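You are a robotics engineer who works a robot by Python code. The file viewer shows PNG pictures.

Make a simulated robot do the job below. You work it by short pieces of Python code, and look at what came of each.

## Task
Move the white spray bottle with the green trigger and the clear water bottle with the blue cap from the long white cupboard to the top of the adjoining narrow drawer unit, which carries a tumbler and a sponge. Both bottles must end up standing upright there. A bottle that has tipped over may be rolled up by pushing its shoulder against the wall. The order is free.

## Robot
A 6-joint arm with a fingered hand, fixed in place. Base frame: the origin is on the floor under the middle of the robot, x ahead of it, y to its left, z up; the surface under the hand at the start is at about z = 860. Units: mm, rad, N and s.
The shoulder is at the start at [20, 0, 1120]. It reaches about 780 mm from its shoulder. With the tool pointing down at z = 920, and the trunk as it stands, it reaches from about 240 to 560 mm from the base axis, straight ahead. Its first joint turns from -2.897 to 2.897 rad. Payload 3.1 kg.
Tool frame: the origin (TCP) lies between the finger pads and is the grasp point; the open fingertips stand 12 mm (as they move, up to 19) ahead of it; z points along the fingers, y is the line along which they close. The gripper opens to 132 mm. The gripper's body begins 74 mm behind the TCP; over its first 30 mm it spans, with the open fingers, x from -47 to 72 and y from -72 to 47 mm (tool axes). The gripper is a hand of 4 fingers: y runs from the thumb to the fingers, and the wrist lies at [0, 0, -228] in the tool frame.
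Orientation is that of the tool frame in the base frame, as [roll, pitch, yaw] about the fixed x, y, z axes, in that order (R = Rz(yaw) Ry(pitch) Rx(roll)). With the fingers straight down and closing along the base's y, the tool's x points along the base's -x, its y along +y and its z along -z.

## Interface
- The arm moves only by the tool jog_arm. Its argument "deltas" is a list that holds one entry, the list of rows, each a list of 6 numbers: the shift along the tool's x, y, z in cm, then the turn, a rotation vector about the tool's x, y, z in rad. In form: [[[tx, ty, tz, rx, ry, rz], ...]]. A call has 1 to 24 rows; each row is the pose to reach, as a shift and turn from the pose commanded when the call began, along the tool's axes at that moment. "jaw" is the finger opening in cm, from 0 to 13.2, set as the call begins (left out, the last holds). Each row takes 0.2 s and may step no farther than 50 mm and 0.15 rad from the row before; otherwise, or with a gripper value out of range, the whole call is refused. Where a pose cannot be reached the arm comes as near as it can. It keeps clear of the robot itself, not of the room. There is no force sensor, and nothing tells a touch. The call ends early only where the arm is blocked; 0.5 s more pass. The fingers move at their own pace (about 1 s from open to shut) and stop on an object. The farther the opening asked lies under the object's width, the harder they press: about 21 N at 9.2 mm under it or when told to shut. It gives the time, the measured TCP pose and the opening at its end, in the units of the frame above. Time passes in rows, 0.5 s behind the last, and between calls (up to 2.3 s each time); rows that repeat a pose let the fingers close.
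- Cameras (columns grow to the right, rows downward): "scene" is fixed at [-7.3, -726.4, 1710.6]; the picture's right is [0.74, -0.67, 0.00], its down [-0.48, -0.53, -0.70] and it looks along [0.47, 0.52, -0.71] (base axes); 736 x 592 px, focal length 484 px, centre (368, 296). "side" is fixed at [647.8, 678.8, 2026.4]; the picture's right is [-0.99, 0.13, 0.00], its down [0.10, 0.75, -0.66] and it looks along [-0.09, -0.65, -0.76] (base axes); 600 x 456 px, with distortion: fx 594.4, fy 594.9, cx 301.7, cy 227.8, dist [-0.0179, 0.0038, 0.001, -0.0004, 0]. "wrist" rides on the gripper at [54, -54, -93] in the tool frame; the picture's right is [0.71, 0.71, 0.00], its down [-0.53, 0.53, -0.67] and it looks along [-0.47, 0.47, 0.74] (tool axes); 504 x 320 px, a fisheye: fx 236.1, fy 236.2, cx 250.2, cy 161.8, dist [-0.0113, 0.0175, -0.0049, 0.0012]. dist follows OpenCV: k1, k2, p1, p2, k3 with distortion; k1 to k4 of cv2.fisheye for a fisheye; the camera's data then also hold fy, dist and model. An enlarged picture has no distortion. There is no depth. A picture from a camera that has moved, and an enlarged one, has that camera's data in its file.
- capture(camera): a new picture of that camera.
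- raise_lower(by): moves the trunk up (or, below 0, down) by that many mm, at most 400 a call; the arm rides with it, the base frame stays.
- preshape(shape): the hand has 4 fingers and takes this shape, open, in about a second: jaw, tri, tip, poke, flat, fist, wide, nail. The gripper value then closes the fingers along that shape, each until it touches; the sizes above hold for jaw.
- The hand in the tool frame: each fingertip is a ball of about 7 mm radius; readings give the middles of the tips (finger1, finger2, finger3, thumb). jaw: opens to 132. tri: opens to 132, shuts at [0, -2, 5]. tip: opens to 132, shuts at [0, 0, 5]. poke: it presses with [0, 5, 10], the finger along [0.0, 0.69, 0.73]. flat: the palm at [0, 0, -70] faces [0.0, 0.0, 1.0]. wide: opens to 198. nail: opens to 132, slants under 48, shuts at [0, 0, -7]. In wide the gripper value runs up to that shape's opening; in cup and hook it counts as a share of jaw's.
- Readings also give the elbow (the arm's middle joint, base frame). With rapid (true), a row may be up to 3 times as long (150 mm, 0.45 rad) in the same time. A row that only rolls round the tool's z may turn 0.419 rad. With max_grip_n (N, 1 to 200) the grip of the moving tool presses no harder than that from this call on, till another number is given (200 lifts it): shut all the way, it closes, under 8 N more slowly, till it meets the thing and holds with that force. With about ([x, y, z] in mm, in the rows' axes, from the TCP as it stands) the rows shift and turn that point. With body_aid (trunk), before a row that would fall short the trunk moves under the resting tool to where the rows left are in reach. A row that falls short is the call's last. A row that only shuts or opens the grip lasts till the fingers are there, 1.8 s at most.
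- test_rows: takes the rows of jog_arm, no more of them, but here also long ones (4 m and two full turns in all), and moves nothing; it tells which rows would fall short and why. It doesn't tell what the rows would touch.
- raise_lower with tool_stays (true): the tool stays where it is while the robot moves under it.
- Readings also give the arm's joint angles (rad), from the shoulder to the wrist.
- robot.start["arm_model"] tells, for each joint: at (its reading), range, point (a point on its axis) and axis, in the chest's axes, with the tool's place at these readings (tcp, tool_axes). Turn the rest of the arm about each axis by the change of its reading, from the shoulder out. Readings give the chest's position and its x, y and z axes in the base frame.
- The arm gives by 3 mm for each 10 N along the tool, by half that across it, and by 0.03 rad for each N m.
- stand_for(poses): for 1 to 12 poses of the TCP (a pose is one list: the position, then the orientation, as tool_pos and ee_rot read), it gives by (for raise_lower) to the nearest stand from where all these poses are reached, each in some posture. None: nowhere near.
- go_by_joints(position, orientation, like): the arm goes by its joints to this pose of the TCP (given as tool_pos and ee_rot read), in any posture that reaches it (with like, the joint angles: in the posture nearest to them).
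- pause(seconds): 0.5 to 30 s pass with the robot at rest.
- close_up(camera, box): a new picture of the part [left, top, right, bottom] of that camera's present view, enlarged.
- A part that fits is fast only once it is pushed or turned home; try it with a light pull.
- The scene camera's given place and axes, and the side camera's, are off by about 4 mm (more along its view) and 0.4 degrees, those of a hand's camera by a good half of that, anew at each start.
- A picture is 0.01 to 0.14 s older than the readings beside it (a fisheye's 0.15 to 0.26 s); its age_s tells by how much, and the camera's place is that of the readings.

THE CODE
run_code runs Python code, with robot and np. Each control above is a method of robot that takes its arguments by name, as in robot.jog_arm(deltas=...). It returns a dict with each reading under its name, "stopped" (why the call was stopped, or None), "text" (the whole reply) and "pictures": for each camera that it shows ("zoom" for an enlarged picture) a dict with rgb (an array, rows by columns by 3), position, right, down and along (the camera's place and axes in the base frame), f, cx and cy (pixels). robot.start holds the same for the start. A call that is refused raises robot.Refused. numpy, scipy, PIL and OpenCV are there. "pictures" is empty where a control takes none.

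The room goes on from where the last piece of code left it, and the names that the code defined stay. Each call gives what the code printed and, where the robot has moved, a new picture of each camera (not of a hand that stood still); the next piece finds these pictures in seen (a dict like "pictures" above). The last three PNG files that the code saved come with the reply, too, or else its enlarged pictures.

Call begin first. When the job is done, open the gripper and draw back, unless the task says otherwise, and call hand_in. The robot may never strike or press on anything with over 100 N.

Request:
begin()

```text
The code runs in /workdir/runs/start0.
time_s: 0.0
tool_pos: [370.3, -73.4, 1283.0]
ee_rot: [-3.142, -0.003, -3.14]
gripper_width: 131.7
shape: jaw
fingertips: [[72.0, -0.4, 4.8], [0.3, 72.2, 5.4], [-71.7, 0.1, 4.9], [0.1, -73.4, 5.2]]
joint angles: [0.209, 0.347, 0.0, 0.785, 0.0, 2.009, -1.78]
elbow: [142.8, -27.1, 1367.7]
trunk travel left (down, up): [-244.0, 141.0]
chest position: [0.8, -0.1, 1119.3]
chest axes: [[1.0, 0.0, -0.001], [0.0, 1.0, -0.0005], [0.001, 0.0005, 1.0]]
at 0 s; pictures: scene, wrist, side
```

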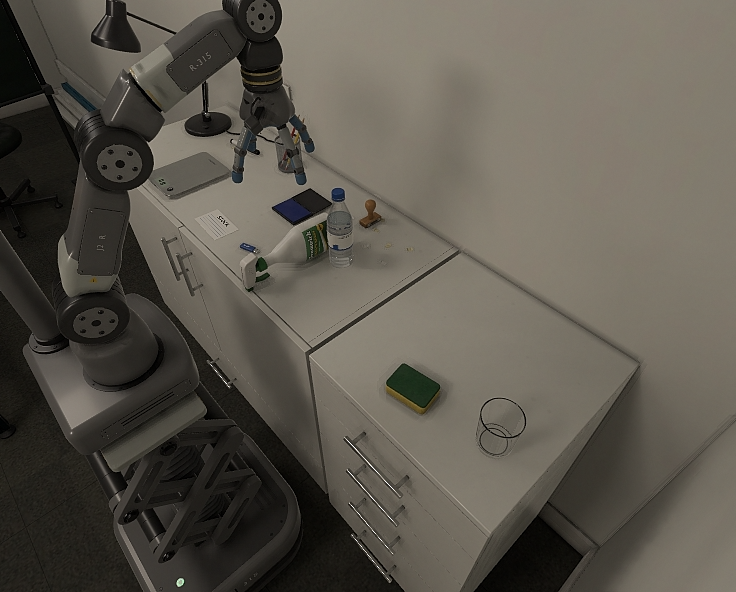

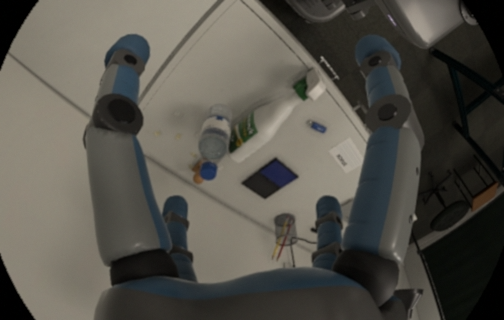

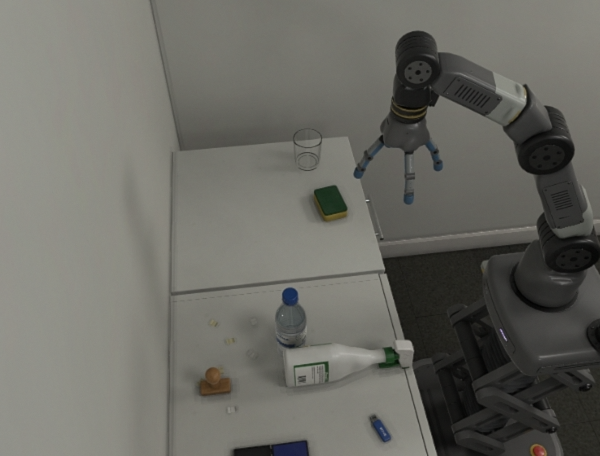

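```python
import json
print(robot.start.keys())
print(json.dumps(robot.start['arm_model'],default=str))
for k,v in robot.start['pictures'].items():
    print(k,{a:(b if a!='rgb' else b.shape) for a,b in v.items()})
from PIL import Image
z1=robot.close_up(camera='scene',box=[220,170,400,315])
z2=robot.close_up(camera='side',box=[250,275,440,420])
z3=robot.close_up(camera='wrist',box=[180,60,340,200])
for i,z in enumerate([z1,z2,z3]):
    p=z['pictures']['zoom']
    print({a:(b if a!='rgb' else b.shape) for a,b in p.items()})
    Image.fromarray(p['rgb']).save(f'z{i}.png')
```

```text
dict_keys(['stopped', 'text', 'time_s', 'tool_pos', 'ee_rot', 'gripper_width', 'shape', 'fingertips', 'joint angles', 'elbow', 'trunk travel left (down, up)', 'chest position', 'chest axes', 'pictures', 'arm_model'])
{"at": [0.21014, 0.34732, 0.0, 0.7861, -0.00017, 2.008, -1.78093], "range": [[-2.86234, 2.86234], [-1.46608, 2.05949], [0.0, 0.0], [0.03491, 2.56563], [-2.86234, 2.86234], [-2.00713, 2.00713], [-3.00197, 3.00197]], "point": [[19.1, -0.5, -150.4], [18.9, -0.6, 0.7], [46.3, -6.5, 78.2], [141.0, -26.8, 247.7], [203.7, -40.2, 314.8], [366.5, -75.0, 392.8], [366.5, -75.0, 322.8]], "axis": [[0.001, 0.0005, -1.0], [0.2085, 0.978, 0.0007], [0.0, 0.0, 0.0], [0.2085, 0.978, 0.0007], [0.8856, -0.1892, 0.4243], [0.2086, 0.978, 0.0006], [0.001, 0.0004, -1.0]], "slides": [false, false, false, false, false, false, false], "tcp": [366.7, -74.9, 164.9], "tool_axes": [[-1.0, 0.0001, -0.001], [0.0001, 1.0, 0.0004], [0.001, 0.0004, -1.0]]}
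scene {'position': array([  -7.3, -726.4, 1710.6]), 'right': array([ 0.7429, -0.6694,  0.    ]), 'down': array([-0.4777, -0.5301, -0.7005]), 'along': array([ 0.469 ,  0.5204, -0.7136]), 'f': 483.8, 'cx': 368.0, 'cy': 296.0, 'age_s': 0.027, 'rgb': (592, 736, 3)}
wrist {'position': array([ 316.1, -126.4, 1376.7]), 'right': array([-0.7075,  0.7068, -0.0018]), 'down': array([0.5248, 0.5269, 0.6686]), 'along': array([ 0.4734,  0.472 , -0.7437]), 'f': 236.1, 'cx': 250.2, 'cy': 161.8, 'fy': 236.2, 'dist': array([-0.0113,  0.0175, -0.0049,  0.0012]), 'model': 'fisheye', 'age_s': 0.209, 'rgb': (320, 504, 3)}
side {'position': array([ 647.8,  678.8, 2026.4]), 'right': array([-0.9912,  0.1321,  0.    ]), 'down': array([ 0.0998,  0.749 , -0.655 ]), 'along': array([-0.0865, -0.6493, -0.7556]), 'f': 594.4, 'cx': 301.7, 'cy': 227.8, 'fy': 594.9, 'dist': array([-0.0179,  0.0038,  0.001 , -0.0004,  0.    ]), 'model': 'radial', 'age_s': 0.038, 'rgb': (456, 600, 3)}
{'position': array([  -7.3, -726.4, 1710.6]), 'right': array([ 0.7429, -0.6694,  0.    ]), 'down': array([-0.4777, -0.5301, -0.7005]), 'along': array([ 0.469 ,  0.5204, -0.7136]), 'f': 1975.3, 'cx': 604.8, 'cy': 514.4, 'age_s': 0.027, 'rgb': (592, 736, 3)}
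{'position': array([ 647.8,  678.8, 2026.4]), 'right': array([-0.9912,  0.1321,  0.    ]), 'down': array([ 0.0998,  0.749 , -0.655 ]), 'along': array([-0.0865, -0.6493, -0.7556]), 'f': 1854.6, 'cx': 164.3, 'cy': -147.1, 'age_s': 0.038, 'rgb': (453, 600, 3)}
{'position': array([ 316.1, -126.4, 1376.7]), 'right': array([-0.7075,  0.7068, -0.0018]), 'down': array([0.5248, 0.5269, 0.6686]), 'along': array([ 0.4734,  0.472 , -0.7437]), 'f': 664.2, 'cx': 218.2, 'cy': 356.5, 'age_s': 0.209, 'rgb': (504, 504, 3)}
at 0 s; pictures: z0.png, z1.png, z2.png
```

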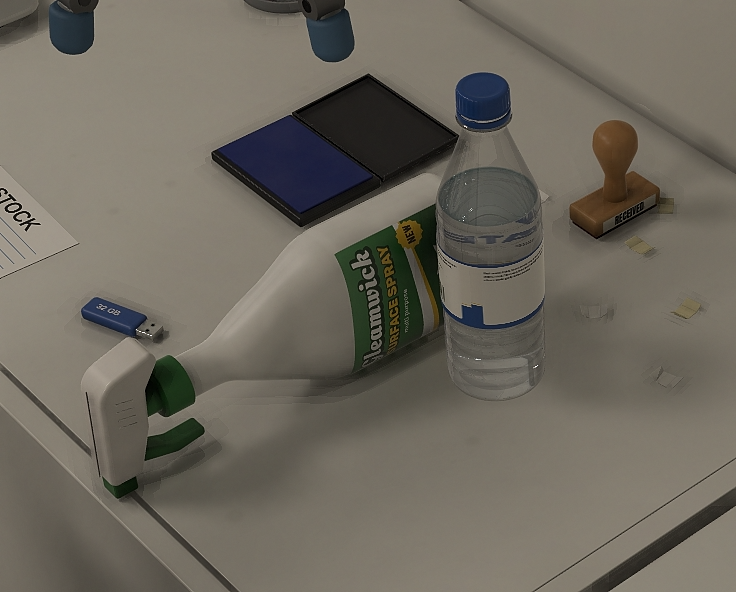

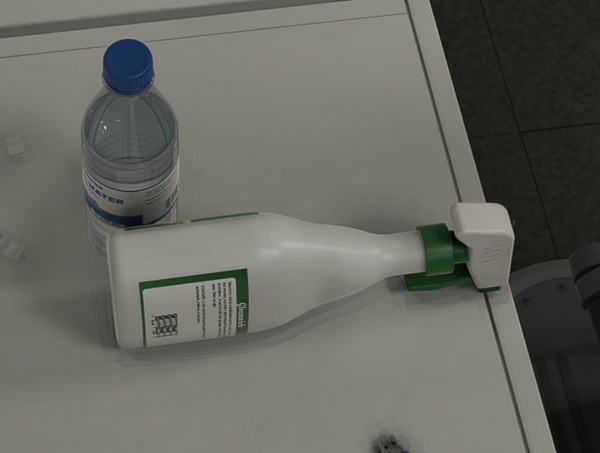

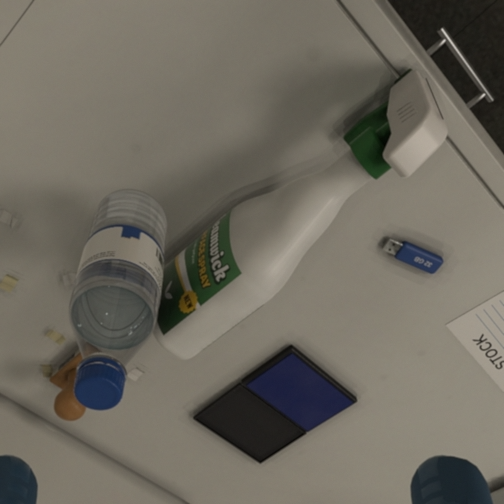

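```python
import cv2
from scipy.spatial.transform import Rotation as Rot
np.set_printoptions(precision=3,suppress=True,linewidth=150)
def ray(p,u,v):
    fx=p['f'];fy=p.get('fy',fx)
    K=np.array([[fx,0,p['cx']],[0,fy,p['cy']],[0,0,1.]])
    pt=np.array([[[u,v]]],float)
    if p.get('model')=='fisheye': x,y=cv2.fisheye.undistortPoints(pt,K,np.array(p['dist'],float))[0,0]
    elif p.get('model')=='radial': x,y=cv2.undistortPoints(pt,K,np.array(p['dist'],float))[0,0]
    else: x,y=(u-p['cx'])/fx,(v-p['cy'])/fy
    d=p['along']+x*p['right']+y*p['down']
    return np.array(p['position'],float),d/np.linalg.norm(d)
def proj(p,X):
    X=np.atleast_2d(np.array(X,float))-p['position']
    c=np.stack([X@p['right'],X@p['down'],X@p['along']],1)
    fx=p['f'];fy=p.get('fy',fx)
    K=np.array([[fx,0,p['cx']],[0,fy,p['cy']],[0,0,1.]])
    if p.get('model')=='fisheye': return cv2.fisheye.projectPoints(c[:,None,:],np.zeros(3),np.zeros(3),K,np.array(p['dist'],float))[0][:,0]
    if p.get('model')=='radial': return cv2.projectPoints(c,np.zeros(3),np.zeros(3),K,np.array(p['dist'],float))[0][:,0]
    return np.stack([p['cx']+fx*c[:,0]/c[:,2],p['cy']+fy*c[:,1]/c[:,2]],1)
def tri(*obs):
    A=np.zeros((3,3));b=np.zeros(3);rs=[]
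    for p,u,v in obs:
        o,d=ray(p,u,v);M=np.eye(3)-np.outer(d,d);A+=M;b+=M@o;rs.append((o,M))
    X=np.linalg.solve(A,b)
    return X,[round(float(np.linalg.norm(M@(X-o))),1) for o,M in rs]
def onz(p,u,v,z):
    o,d=ray(p,u,v);return o+d*(z-o[2])/d[2]
S0=robot.start['pictures'];A,B,C=[z['pictures']['zoom'] for z in (z1,z2,z3)]
print('cap top',tri((A,483,88),(B,128,60),(C,99,389)))
print('stamp knob',tri((A,615,142),(S0['side'],213,376),(C,69,405)))
print('usb plug',tri((A,155,331),(B,386,441),(C,389,246)))
print('pad corner',tri((A,302,222),(C,292,346),(S0['side'],307,441)))
print('collar',tri((A,172,385),(B,437,249),(C,370,145)))
print('nozzle',tri((A,121,490),(B,489,288),(C,401,76)))
print('head back',tri((A,120,360),(B,480,215),(C,415,155)))
print('drawer corners',tri((S0['scene'],309,355),(S0['side'],385,270)),tri((S0['scene'],462,251),(S0['side'],171,292)),tri((S0['scene'],640,363),(S0['side'],173,152)),tri((S0['scene'],489,536),(S0['side'],349,137)))
print('sponge',tri((S0['scene'],413,384),(S0['side'],330,199)))
print('tumbler rim',tri((S0['scene'],503,417),(S0['side'],307,138)))
print('tumbler bottom',tri((S0['scene'],494,441),(S0['side'],307,161)))
print('water bottom', onz(A,496,365,860))
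for uv in [(108,238),(120,350),(270,213),(280,330),(420,232),(420,272),(510,240)]: print(uv,onz(B,*uv,910))
```

```text
cap top (array([ 582.135,   30.221, 1078.936]), [1.8, 1.9, 2.8])
stamp knob (array([750.342, 102.244, 927.871]), [1.3, 0.7, 1.2])
usb plug (array([437.892, 205.814, 873.253]), [0.8, 2.6, 1.9])
pad corner (array([577.11 , 237.054, 871.79 ]), [1.1, 2.1, 1.3])
collar (array([387.434,  97.891, 922.784]), [3.5, 1.6, 4.0])
nozzle (array([344.589, 100.471, 862.241]), [3.3, 1.4, 4.0])
head back (array([362.36 , 100.56 , 961.469]), [1.3, 1.6, 1.6])
drawer corners (array([ 331.538, -157.662,  864.952]), [0.0, 0.0]) (array([ 846.288, -156.682,  870.131]), [0.8, 0.8]) (array([ 846.401, -653.324,  868.274]), [0.8, 0.8]) (array([ 326.769, -655.108,  864.788]), [1.1, 1.1])
sponge (array([ 430.325, -377.931,  898.741]), [2.1, 2.1])
tumbler rim (array([ 466.439, -557.155,  958.429]), [2.4, 2.4])
tumbler bottom (array([ 465.901, -557.531,  873.143]), [2.3, 2.3])
water bottom [590.41   42.755 860.   ]
(108, 238) [603.115  55.516 910.   ]
(120, 350) [604.55  137.248 910.   ]
(270, 213) [491.472  51.106 910.   ]
(280, 330) [499.612 137.118 910.   ]
(420, 232) [393.315  78.882 910.   ]
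(420, 272) [399.953 108.219 910.   ]
(510, 240) [334.479  92.844 910.   ]
at 0 s; pictures: none, as the robot has not moved
```

```python
from scipy.spatial.transform import Slerp
from scipy.optimize import least_squares
AM=robot.start['arm_model']
def Rof(r): return Rot.from_euler('xyz',r['ee_rot']).as_matrix()
st={'last':robot.start,'p':np.array(robot.start['tool_pos'],float),'R':Rof(robot.start)}
def show(r):
    print('t',r['time_s'],'pos',r['tool_pos'],'rot',r['ee_rot'],'w',r['gripper_width'],'stopped',r['stopped'])
    print('  q',r['joint angles'],'chest z',r['chest position'][2],'tips',r['fingertips'])
def sync(r=None):
    r=r or st['last']; st['last']=r; st['p']=np.array(r['tool_pos'],float); st['R']=Rof(r)
def Rtool(az,tilt,roll):
    # tilt from straight down, outward along az; roll about tool z (0: tool x toward the robot / down)
    return (Rot.from_euler('z',az,degrees=True)*Rot.from_euler('y',-tilt,degrees=True)).as_matrix()@np.diag([-1.,1,-1])@Rot.from_euler('z',roll,degrees=True).as_matrix()
def interp(p0,R0,p1,R1,step,astep,ease=True):
    d=np.linalg.norm(p1-p0);rv=Rot.from_matrix(R0.T@R1).as_rotvec();a=np.linalg.norm(rv)
    n=max(1,int(np.ceil(max(d/step,a/astep)*(1.5 if ease else 1))))
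    out=[]
    for i in range(1,n+1):
        s=i/n
        if ease: s=s*s*(3-2*s)
        out.append((p0+s*(p1-p0),R0@Rot.from_rotvec(s*rv).as_matrix()))
    return out
def rows_of(poses,p0,R0):
    return [[float(x) for x in list(R0.T@(p-p0)/10)+list(Rot.from_matrix(R0.T@R).as_rotvec())] for p,R in poses]
def run(poses,**kw):
    for i in range(0,len(poses),24):
        ch=poses[i:i+24]
        r=robot.jog_arm(deltas=[rows_of(ch,st['p'],st['R'])],**kw)
        st['last']=r; st['p'],st['R']=ch[-1][0].copy(),ch[-1][1].copy()
        e=np.linalg.norm(np.array(r['tool_pos'])-st['p'])
        if r['stopped'] or e>15:
            print('!!',r['text']); sync(r); return r
    return r
def move(p=None,R=None,step=30,astep=0.12,**kw):
    p=st['p'] if p is None else np.array(p,float); R=st['R'] if R is None else R
    r=run(interp(st['p'],st['R'],p,R,step,astep),**kw); show(r)
    print('  err',np.array(r['tool_pos'])-st['p'],Rot.from_matrix(Rof(r)@st['R'].T).as_rotvec())
    return r
def test(poses):
    print(robot.test_rows(deltas=[rows_of(poses,st['p'],st['R'])])['text'])
def fk(q,cz):
    T=np.eye(4);pts=[]
    for i in range(7):
        ax=np.array(AM['axis'][i]);pt=np.array(AM['point'][i])
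        pts.append(T[:3,:3]@pt+T[:3,3])
        if np.linalg.norm(ax)<.5: continue
        Ri=Rot.from_rotvec(ax/np.linalg.norm(ax)*(q[i]-AM['at'][i])).as_matrix()
        Ti=np.eye(4);Ti[:3,:3]=Ri;Ti[:3,3]=pt-Ri@pt;T=T@Ti
    off=np.array([0.8,-0.1,cz])
    return T[:3,:3]@np.array(AM['tcp'])+T[:3,3]+off, T[:3,:3]@np.array(AM['tool_axes']).T, np.array(pts)+off
LO=np.array([r[0] for r in AM['range']]);HI=np.array([r[1] for r in AM['range']]);ID=[0,1,3,4,5,6]
def ik(p,R,cz,q0):
    def f(x):
        q=np.zeros(7);q[ID]=x;a,b,_=fk(q,cz)
        return np.r_[a-p,200*Rot.from_matrix(b@R.T).as_rotvec()]
    s=least_squares(f,np.clip(np.array(q0)[ID],LO[ID]+1e-4,HI[ID]-1e-4),bounds=(LO[ID],HI[ID]))
    q=np.zeros(7);q[ID]=s.x;return q,np.linalg.norm(s.fun)
q0=robot.start['joint angles']
print(fk(q0,1119.3)[0])
for cz in (1119,1200,1255):
  for p,az in (([584,32,1050],3),([584,32,1150],3),([570,-240,1050],-23),([570,-240,1100],-23)):
    print(cz,p,ik(np.array(p),Rtool(az,18,-45),cz,q0))
print(Rtool(3,18,-45)@[54,-54,-93],Rtool(3,18,45)@[54,-54,-93])
```

```text
[ 367.406  -74.53  1284.568]
1119 [584, 32, 1050] (array([-0.059,  0.816,  0.   ,  0.941, -0.003,  1.071, -2.349]), np.float64(3.4562875879492046e-13))
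1119 [584, 32, 1150] (array([-0.059,  0.987,  0.   ,  0.245, -0.002,  1.587, -2.35 ]), np.float64(2.5845898819750133))
1119 [570, -240, 1050] (array([ 0.411,  1.179,  0.   ,  0.245,  0.002,  1.403, -2.366]), np.float64(0.35332483444299206))
1119 [570, -240, 1100] (array([ 0.411,  1.093,  0.   ,  0.245,  0.002,  1.45 , -2.366]), np.float64(10.53434655171058))
1200 [584, 32, 1050] (array([-0.059,  0.891,  0.   ,  1.105, -0.003,  0.832, -2.348]), np.float64(1.4228637873491314e-13))
1200 [584, 32, 1150] (array([-0.059,  0.813,  0.   ,  0.877, -0.003,  1.138, -2.349]), np.float64(6.909006999526622e-13))
1200 [570, -240, 1050] (array([ 0.411,  1.09 ,  0.   ,  0.72 ,  0.003,  1.018, -2.367]), np.float64(2.418357508209172e-13))
1200 [570, -240, 1100] (array([ 0.411,  1.076,  0.   ,  0.563,  0.002,  1.188, -2.367]), np.float64(7.479377894589128e-14))
1255 [584, 32, 1050] (array([-0.059,  0.983,  0.   ,  1.141, -0.004,  0.704, -2.348]), np.float64(2.4391702055365413e-13))
1255 [584, 32, 1150] (array([-0.059,  0.839,  0.   ,  1.033, -0.003,  0.957, -2.349]), np.float64(2.2948372376346503e-13))
1255 [570, -240, 1050] (array([ 0.411,  1.165,  0.   ,  0.778,  0.003,  0.885, -2.368]), np.float64(3.500757536937379e-13))
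1255 [570, -240, 1100] (array([ 0.411,  1.095,  0.   ,  0.729,  0.003,  1.004, -2.367]), np.float64(2.394697155436042e-13))
[-24.702 -77.767  88.448] [-101.229   -5.305   64.849]
at 0 s; pictures: none, as the robot has not moved
```

```python
r=robot.raise_lower(by=100,tool_stays=True); show(r); sync(r)
move([470,40,1200],Rtool(3,0,45))
W1=robot.capture(camera='wrist')['pictures']['wrist']
W1z=robot.close_up(camera='wrist',box=[130,20,370,200])['pictures']['zoom']
```

```text
t 2.2 pos [369.9, -73.2, 1282.9] rot [-3.14, -0.003, -3.14] w 131.7 stopped None
  q [0.208, 0.188, 0.0, 1.4, 0.0, 1.553, -1.778] chest z 1218.1 tips [[72.0, -0.4, 4.8], [0.3, 72.2, 5.4], [-71.7, 0.1, 4.9], [0.1, -73.4, 5.2]]
t 5.1 pos [467.8, 38.8, 1201.1] rot [3.137, 0.006, 2.404] w 131.7 stopped None
  q [-0.086, 0.562, 0.0, 1.141, 0.002, 1.431, -0.747] chest z 1218.0 tips [[72.0, -0.4, 4.8], [0.3, 72.2, 5.4], [-71.7, 0.1, 4.9], [0.1, -73.4, 5.2]]
  err [-2.2 -1.2  1.1] [-0.001 -0.008 -0.005]
at 5 s; pictures: scene, wrist, side, 008_zoom.png
```

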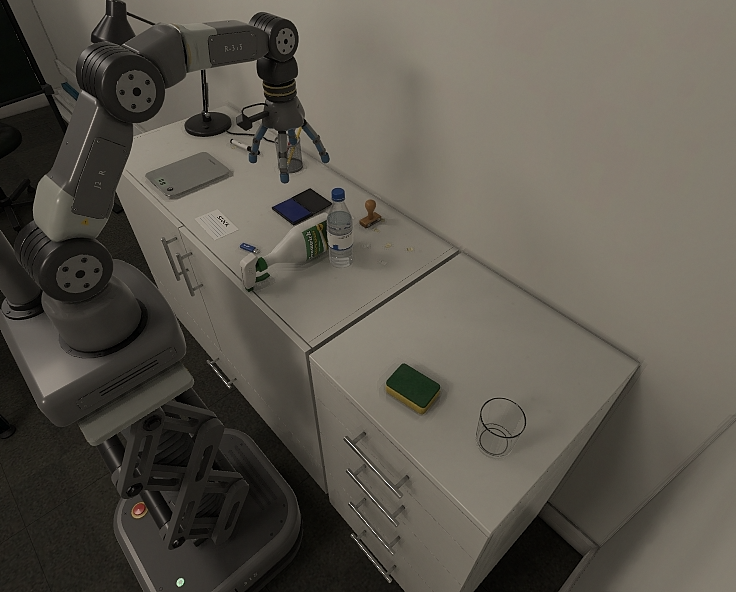

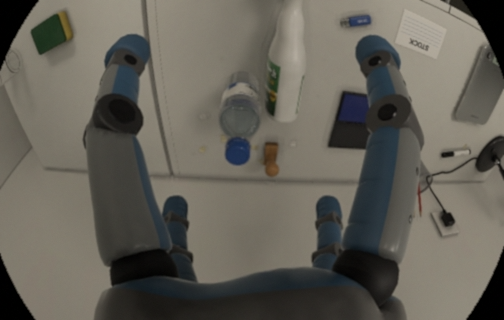

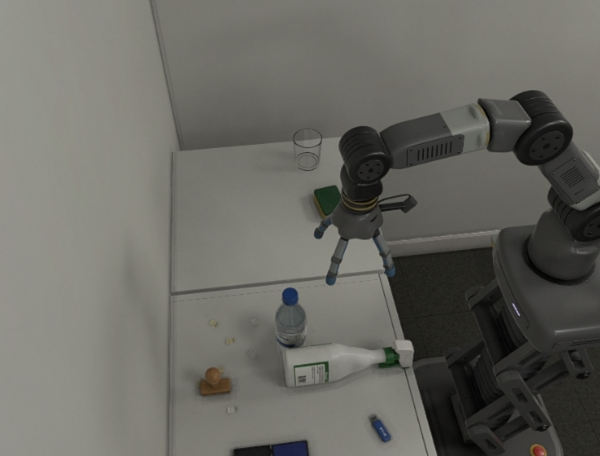

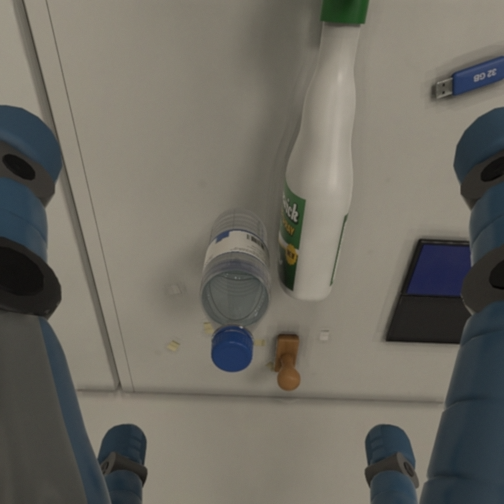

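```python
print(tri((A,483,88),(B,128,60),(C,99,389),(W1z,232,353)))
print(tri((C,99,389),(W1z,232,353)))
Rw=Rtool(3,16,45)
move(np.array([582,30,1060])-90*Rw[:,2],Rw)
W2=robot.capture(camera='wrist')['pictures']['wrist']
W2z=robot.close_up(camera='wrist',box=[150,0,350,160])['pictures']['zoom']
A2=robot.close_up(camera='scene',box=[260,100,410,275])['pictures']['zoom']
B2=robot.close_up(camera='side',box=[230,200,390,370])['pictures']['zoom']
```

```text
(array([ 581.664,   30.653, 1077.958]), [2.6, 2.8, 1.9, 2.9])
(array([ 582.387,   31.605, 1073.718]), [0.5, 0.5])
t 6.7 pos [557.0, 28.3, 1149.5] rot [2.941, 0.2, 2.386] w 131.7 stopped None
  q [-0.051, 0.7, 0.0, 1.134, -0.002, 1.025, -0.784] chest z 1218.0 tips [[72.0, -0.4, 4.8], [0.3, 72.2, 5.4], [-71.7, 0.1, 4.9], [0.1, -73.4, 5.2]]
  err [-0.227 -0.402  2.986] [-0.002 -0.003 -0.003]
at 7 s; pictures: scene, wrist, side, 012_zoom.png, 013_zoom.png, 014_zoom.png
```

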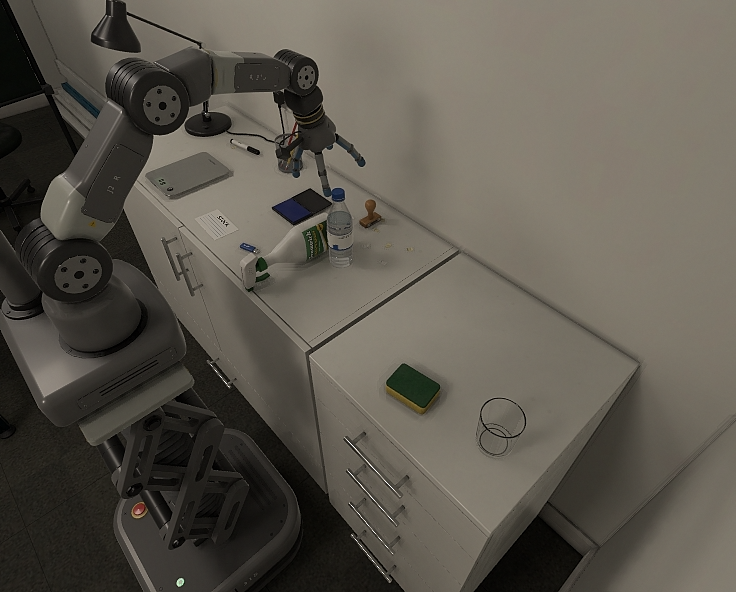

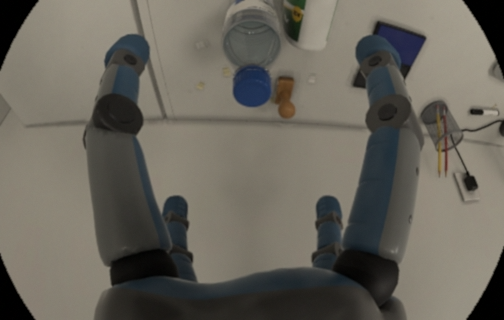

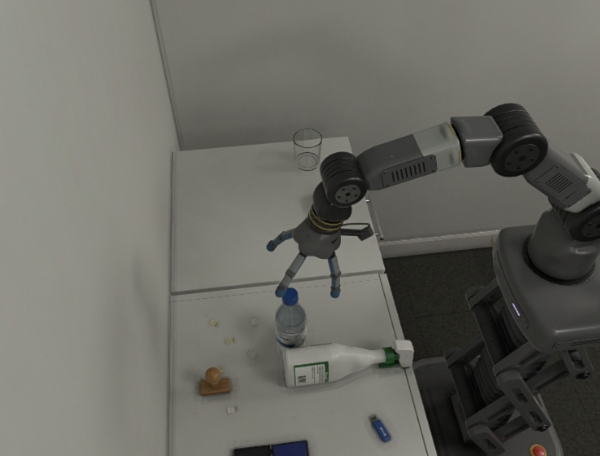

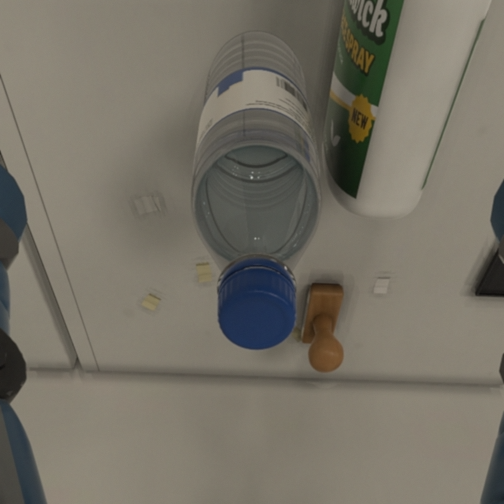

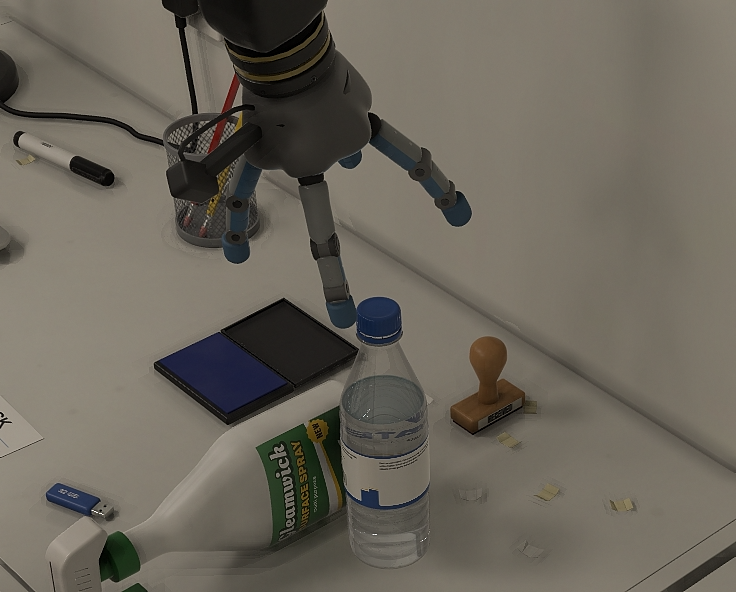

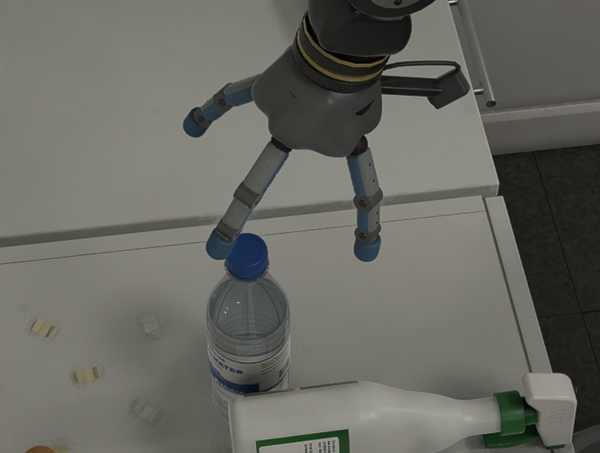

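```python
def tipsW(r=None):
    r=r or st['last']; return np.array(r['tool_pos'])+np.array(r['fingertips'])@Rof(r).T
T=tipsW();print(T);print(proj(A2,T));print(proj(B2,T));print(proj(W2,T))
print(tri((C,99,389),(W1z,232,353),(W2z,257,318)))
print(tri((A2,378,310),(B2,246,250)))
X=tri((C,99,389),(W1z,232,353),(W2z,257,318))[0]
for p,w in ((W2z,76),(A,51),(B,49)):
    print('cap dia',w/p['f']*((X-p['position'])@p['along']))
print('body dia',104/A['f']*((X-[0,0,100]-A['position'])@A['along']))
def axis_z(p,u,v,xy):
    o,d=ray(p,u,v);t=((np.array(xy)-o[:2])@d[:2])/(d[:2]@d[:2]);return o+t*d
for uv in [(483,88),(484,107),(484,116),(492,205),(497,365)]: print(uv,axis_z(A,*uv,X[:2]))
Image.fromarray(A['rgb'][50:200,420:560]).resize((840,900),Image.LANCZOS).save('a.png')
```

```text
[[ 506.717   76.447 1130.508]
 [ 604.725   82.022 1158.353]
 [ 609.576  -19.756 1159.058]
 [ 511.168  -25.919 1130.153]]
[[242.29  259.078]
 [351.14  166.803]
 [456.622 222.29 ]
 [345.501 322.846]]
[[366.038 252.381]
 [222.894 251.544]
 [200.085 132.539]
 [336.127 137.   ]]
[[364.398  54.213]
 [324.032 201.904]
 [177.443 202.445]
 [133.91   52.87 ]]
(array([ 582.576,   31.371, 1074.57 ]), [0.2, 1.2, 1.4])
(array([ 583.045,   30.48 , 1080.885]), [1.5, 1.5])
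cap dia 29.886842178729534
cap dia 29.04277959731537
cap dia 30.25763274088642
body dia 62.98161216526071
(483, 88) [ 582.579   31.368 1080.288]
(484, 107) [ 582.589   31.36  1067.571]
(484, 116) [ 582.38    31.523 1061.489]
(492, 205) [583.977  30.276 998.477]
(497, 365) [582.45   31.468 872.007]
at 7 s; pictures: a.png
```

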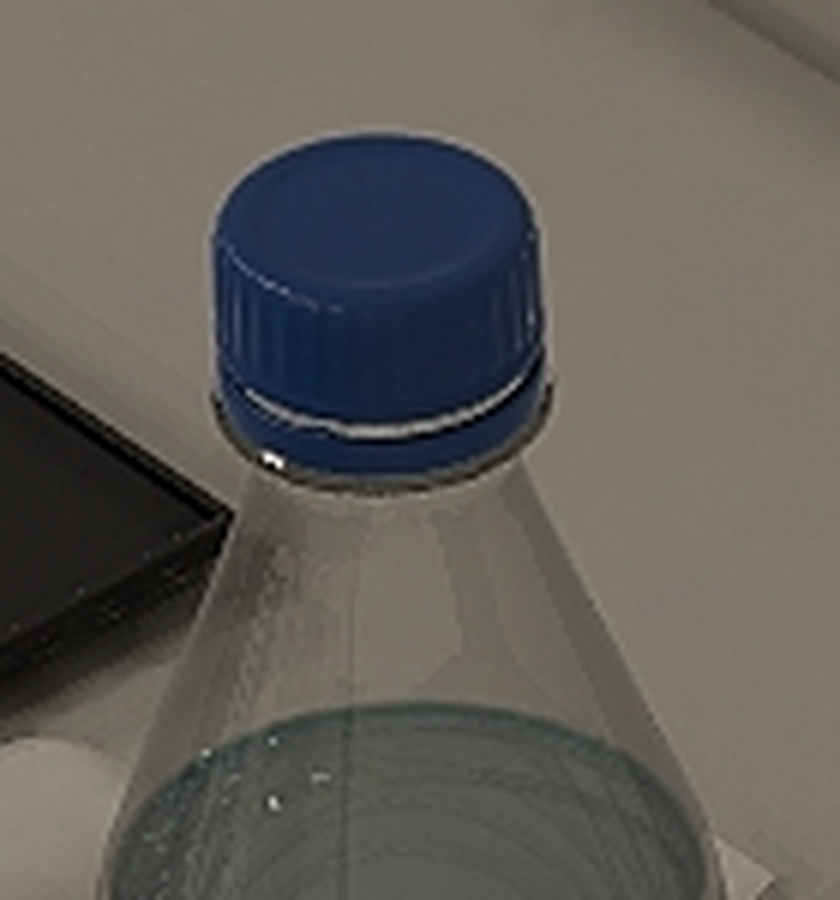

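```python
def settle(p,R=None,n=2,**kw):
    # correct the commanded pose so the measured one is p,R
    r=st['last'];p=np.array(p,float)
    dp=p-np.array(r['tool_pos']); Rn=st['R'] if R is None else R@Rof(r).T@st['R']
    r=run([(st['p']+dp,Rn)]*n,**kw); show(r); return r
G=np.array([582.5,31.4,1051])-5*Rw[:,2]
move(G-45*Rw[:,2],Rw,step=15,jaw=7.0)
move(G,Rw,step=12)
settle(G,Rw);print(G)
W3z=robot.close_up(camera='wrist',box=[130,20,370,220])['pictures']['zoom']
A3=robot.close_up(camera='scene',box=[275,130,405,275])['pictures']['zoom']
B3=robot.close_up(camera='side',box=[230,230,370,370])['pictures']['zoom']
```

```text
t 8.2 pos [568.2, 29.4, 1101.0] rot [2.941, 0.2, 2.386] w 65.8 stopped None
  q [-0.052, 0.794, 0.0, 1.147, -0.002, 0.918, -0.78] chest z 1218.2 tips [[33.8, 0.5, 4.8], [0.3, 34.7, 4.5], [-34.3, 0.3, 4.3], [-0.2, -42.2, 5.3]]
  err [-0.537 -1.279  1.937] [-0.002 -0.003 -0.003]
t 9.7 pos [580.6, 31.4, 1056.9] rot [2.941, 0.2, 2.386] w 68.8 stopped None
  q [-0.054, 0.909, 0.0, 1.098, -0.003, 0.853, -0.778] chest z 1218.2 tips [[40.6, 0.3, 4.6], [0.3, 40.8, 4.7], [-41.2, 0.4, 5.3], [-0.6, -42.0, 5.8]]
  err [-0.524  0.072  1.094] [-0.002 -0.003 -0.003]
t 10.4 pos [580.7, 29.9, 1055.5] rot [2.941, 0.2, 2.386] w 68.8 stopped None
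  q [-0.052, 0.911, 0.0, 1.096, -0.002, 0.85, -0.78] chest z 1218.2 tips [[40.6, 0.3, 4.6], [0.3, 40.8, 4.7], [-41.2, 0.4, 5.3], [-0.6, -42.0, 5.8]]
[ 581.124   31.328 1055.806]
at 10 s; pictures: scene, wrist, side, 019_zoom.png, 020_zoom.png, 021_zoom.png
```

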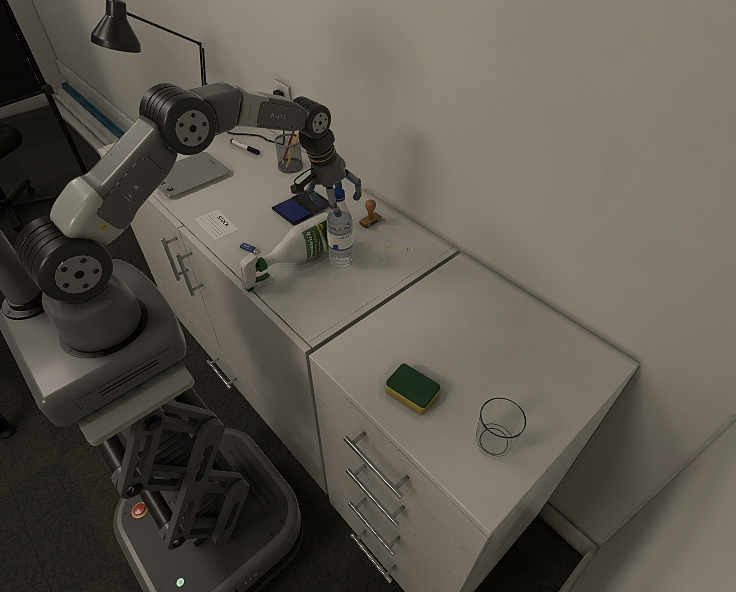

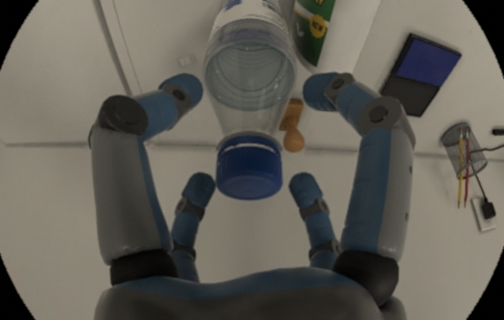

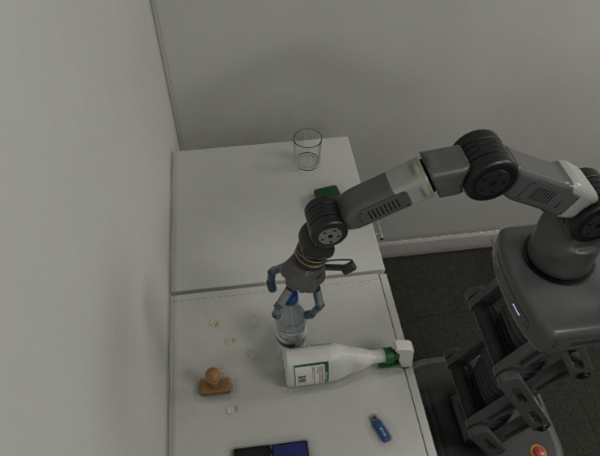

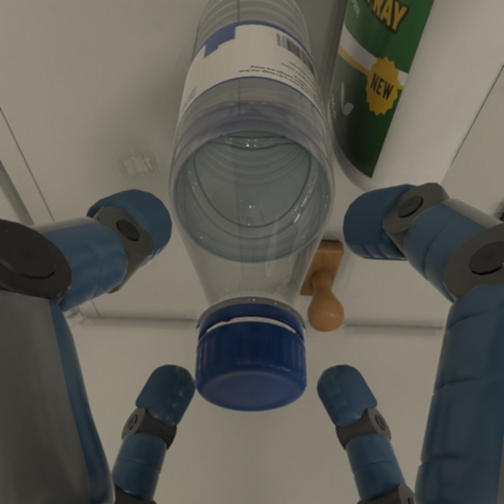

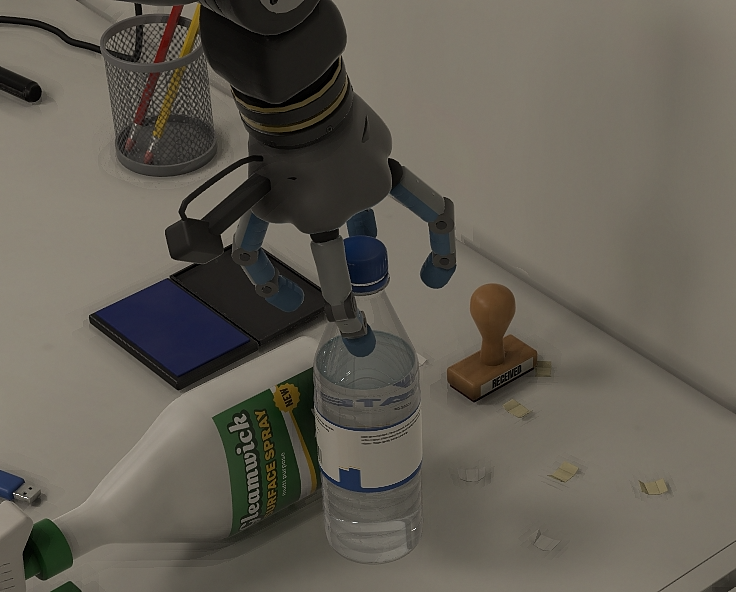

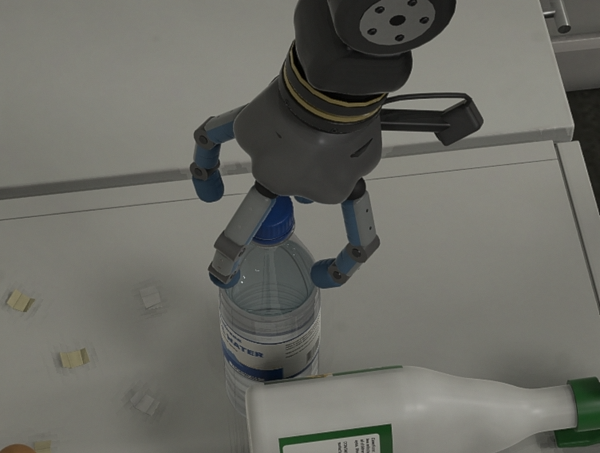

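```python
print(tri((C,99,389),(W1z,232,353),(W2z,257,318),(W3z,250,388)))
print(tri((W2z,257,318),(W3z,250,388)))
print(axis_z(W3z,251,322,[582.5,31.4]))
print(tipsW())
r=run([(st['p'],st['R'])]*4,jaw=4.5);show(r)
r=run([(st['p'],st['R'])]*7,jaw=0,max_grip_n=25);show(r)
print(tipsW())
W4z=robot.close_up(camera='wrist',box=[130,20,370,220])['pictures']['zoom']
A4=robot.close_up(camera='scene',box=[275,130,405,275])['pictures']['zoom']
```

```text
(array([ 580.304,   30.498, 1077.463]), [0.7, 1.8, 1.3, 1.3])
(array([ 582.124,   30.192, 1077.226]), [0.8, 0.8])
[ 582.579   29.642 1054.142]
[[ 553.211   57.46  1043.075]
 [ 608.035   60.365 1058.894]
 [ 611.823    2.569 1058.673]
 [ 555.73    -1.534 1041.847]]
t 12.0 pos [580.7, 29.8, 1055.6] rot [2.941, 0.2, 2.386] w 44.6 stopped None
  q [-0.052, 0.911, 0.0, 1.096, -0.002, 0.85, -0.78] chest z 1218.2 tips [[28.6, -0.6, 5.0], [0.0, 29.4, 4.9], [-28.9, 0.8, 5.2], [-0.3, -29.0, 5.5]]
t 14.9 pos [580.2, 29.8, 1055.3] rot [2.942, 0.192, 2.386] w 22.5 stopped None
  q [-0.052, 0.916, 0.0, 1.087, 0.002, 0.86, -0.784] chest z 1218.2 tips [[17.6, -0.2, 4.7], [-0.9, 17.6, 6.2], [-17.7, 0.5, 5.6], [-0.2, -16.6, 3.8]]
[[ 568.775   41.575 1047.381]
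 [ 593.874   42.306 1052.932]
 [ 594.692   18.345 1053.387]
 [ 570.677   17.453 1048.451]]
at 15 s; pictures: scene, wrist, side, 025_zoom.png, 026_zoom.png
```

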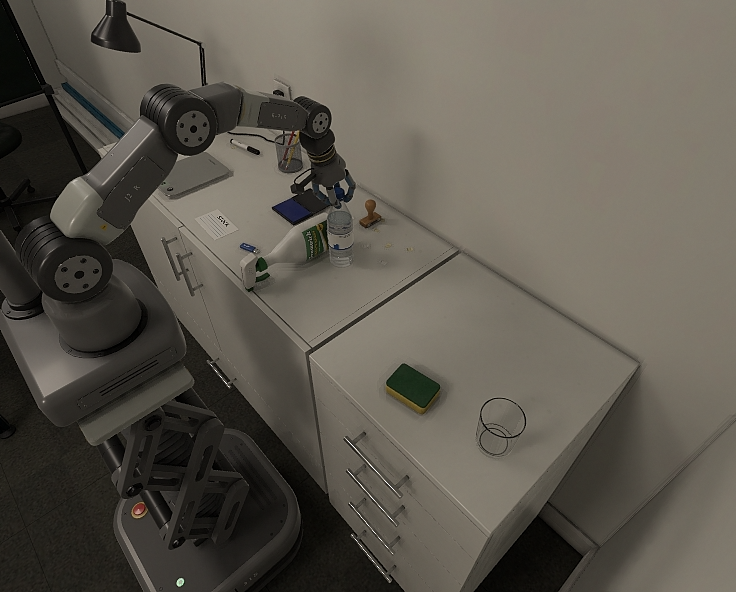

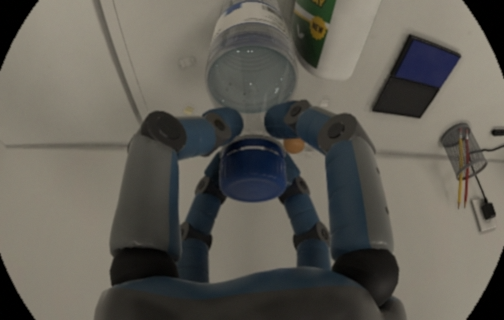

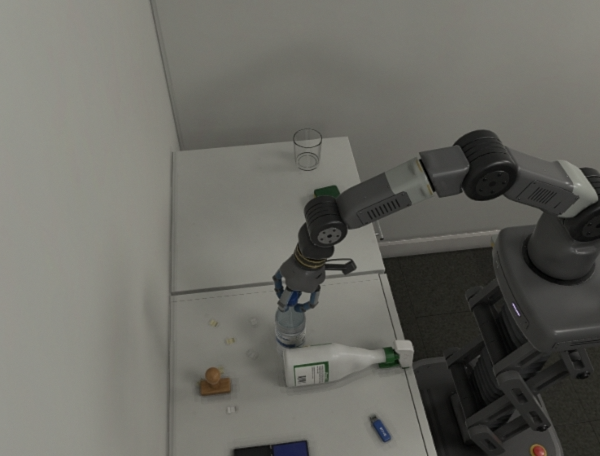

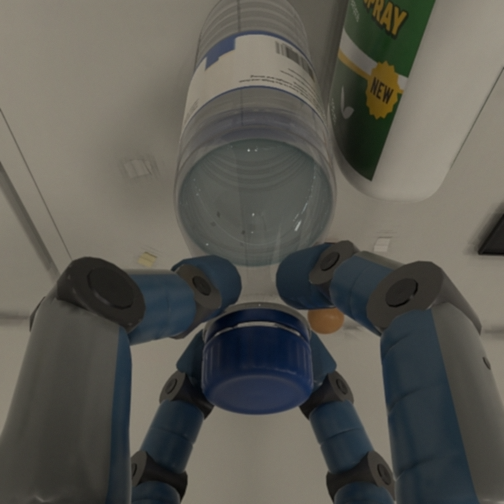

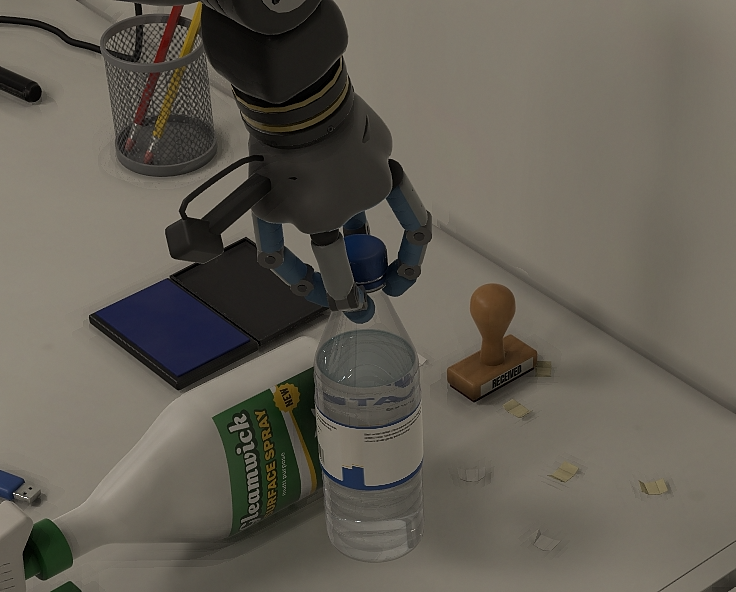

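```python
Pg=st['p'].copy();Rg=st['R'].copy();Pg_meas=np.array(st['last']['tool_pos'])
move(Pg+[0,-4,20],step=6)
move(Pg+[0,-40,42],step=12)
robot.pause(seconds=1)
W5z=robot.close_up(camera='wrist',box=[130,0,370,220])['pictures']['zoom']
A5=robot.close_up(camera='scene',box=[285,130,415,285])['pictures']['zoom']
B5=robot.close_up(camera='side',box=[220,220,380,380])['pictures']['zoom']
```

```text
t 16.6 pos [581.2, 26.4, 1074.3] rot [2.944, 0.195, 2.387] w 22.7 stopped None
  q [-0.045, 0.881, 0.0, 1.08, 0.0, 0.901, -0.791] chest z 1217.8 tips [[15.0, 0.0, 2.6], [0.2, 15.5, 4.1], [-16.1, 0.2, 5.2], [0.0, -14.2, 3.0]]
  err [-0.447 -0.856 -0.413] [-0.003 -0.001 -0.005]
t 18.4 pos [580.9, -9.7, 1098.2] rot [2.942, 0.198, 2.384] w 22.9 stopped None
  q [0.026, 0.852, 0.0, 1.045, 0.024, 0.963, -0.871] chest z 1217.8 tips [[15.8, 0.0, 3.2], [0.2, 15.5, 4.1], [-14.8, 0.7, 3.7], [0.0, -14.2, 3.0]]
  err [-0.747 -0.956  1.487] [-0.004 -0.004 -0.008]
at 20 s; pictures: scene, wrist, side, 031_zoom.png, 032_zoom.png, 033_zoom.png
```

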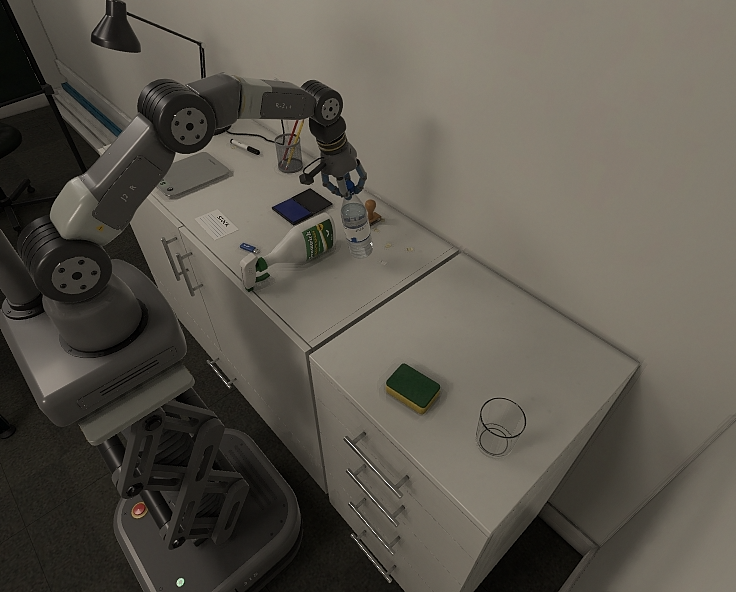

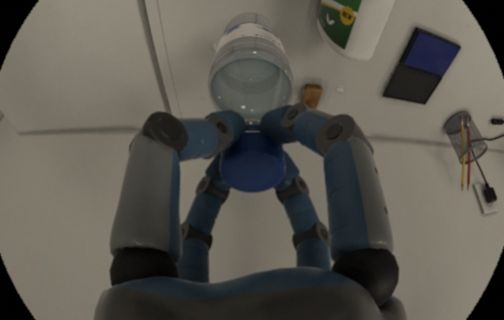

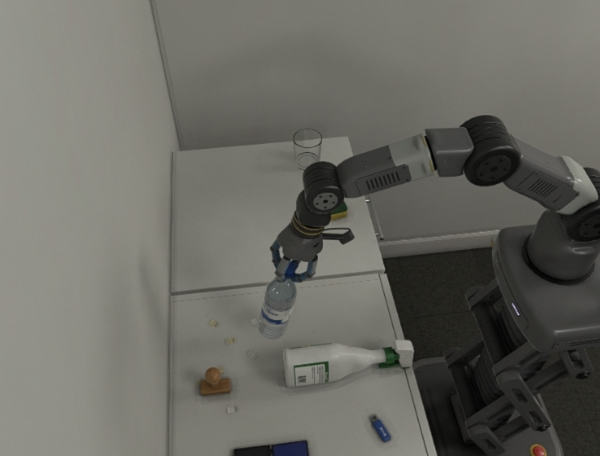

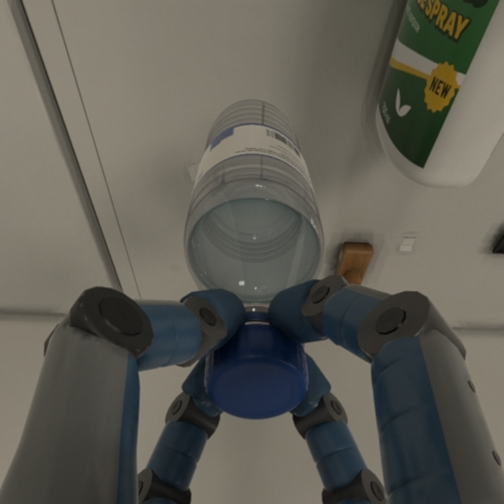

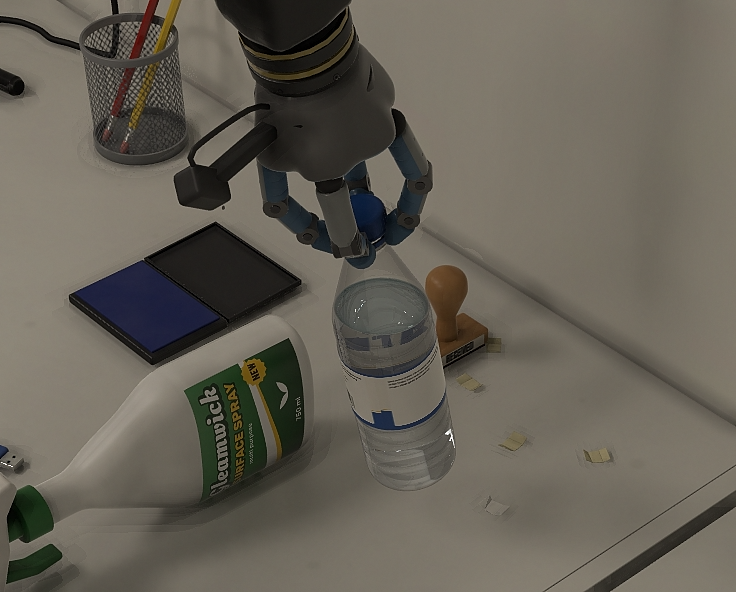

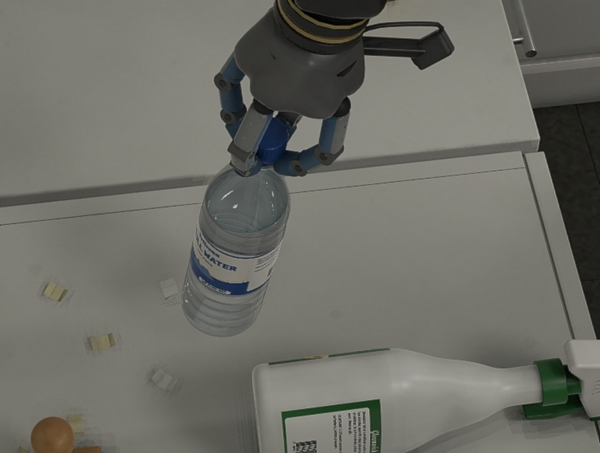

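```python
from PIL import ImageDraw
def line_from(views):
    ns=[];bs=[]
    for p,a,b in views:
        o,d1=ray(p,*a);_,d2=ray(p,*b);n=np.cross(d1,d2);n/=np.linalg.norm(n);ns.append(n);bs.append(n@o)
    ns=np.array(ns);u=np.linalg.svd(ns)[2][-1];u*=np.sign(u[2]);return u,ns@u
u,res=line_from([(A5,(382,307),(410.5,455)),(B5,(244.5,218),(222.5,303)),(W5z,(256,250),(254,130))])
print(u,res,np.degrees(np.arccos(u[2])), 'tool',-Rof(st['last'])[:,2])
def circ(c,u,r,n=60):
    a=np.cross(u,[0,1,0.1]);a/=np.linalg.norm(a);b=np.cross(u,a);t=np.linspace(0,2*np.pi,n)
    return c+r*(np.outer(np.cos(t),a)+np.outer(np.sin(t),b))
def overlay(p,curves,name,off=(0,0,0),s=1.5):
    im=Image.fromarray(p['rgb']);im=im.point(lambda v:min(255,int(v*1.4))).resize((int(im.width*s),int(im.height*s)),Image.LANCZOS);d=ImageDraw.Draw(im)
    for c in curves:
        uv=(proj(p,np.array(c)+off)+.5)*s-.5;d.line([tuple(x) for x in uv],fill=(255,0,0),width=1)
    if name: im.save(name)
    return im
def water(top,u): return [circ(top-u*h,u,r) for h,r in ((0,15),(21,16),(75,31.5),(115,31.5),(160,31.5),(208,31.5),(215,27))]
c=tipsW().mean(0);top=c+u*24
print(top,top-215*u)
overlay(A5,water(top,u),'a.png',(0,0,5));overlay(B5,water(top,u),'b.png',(0,-2,5));overlay(W5z,water(top,u),'c.png')
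```

```text
[-0.174 -0.007  0.985] [ 0.005  0.005 -0.002] 10.050305919867958 tool [-0.276 -0.012  0.961]
[ 577.791   -9.244 1118.506] [615.285  -7.845 906.806]
at 20 s; pictures: a.png, b.png, c.png
```

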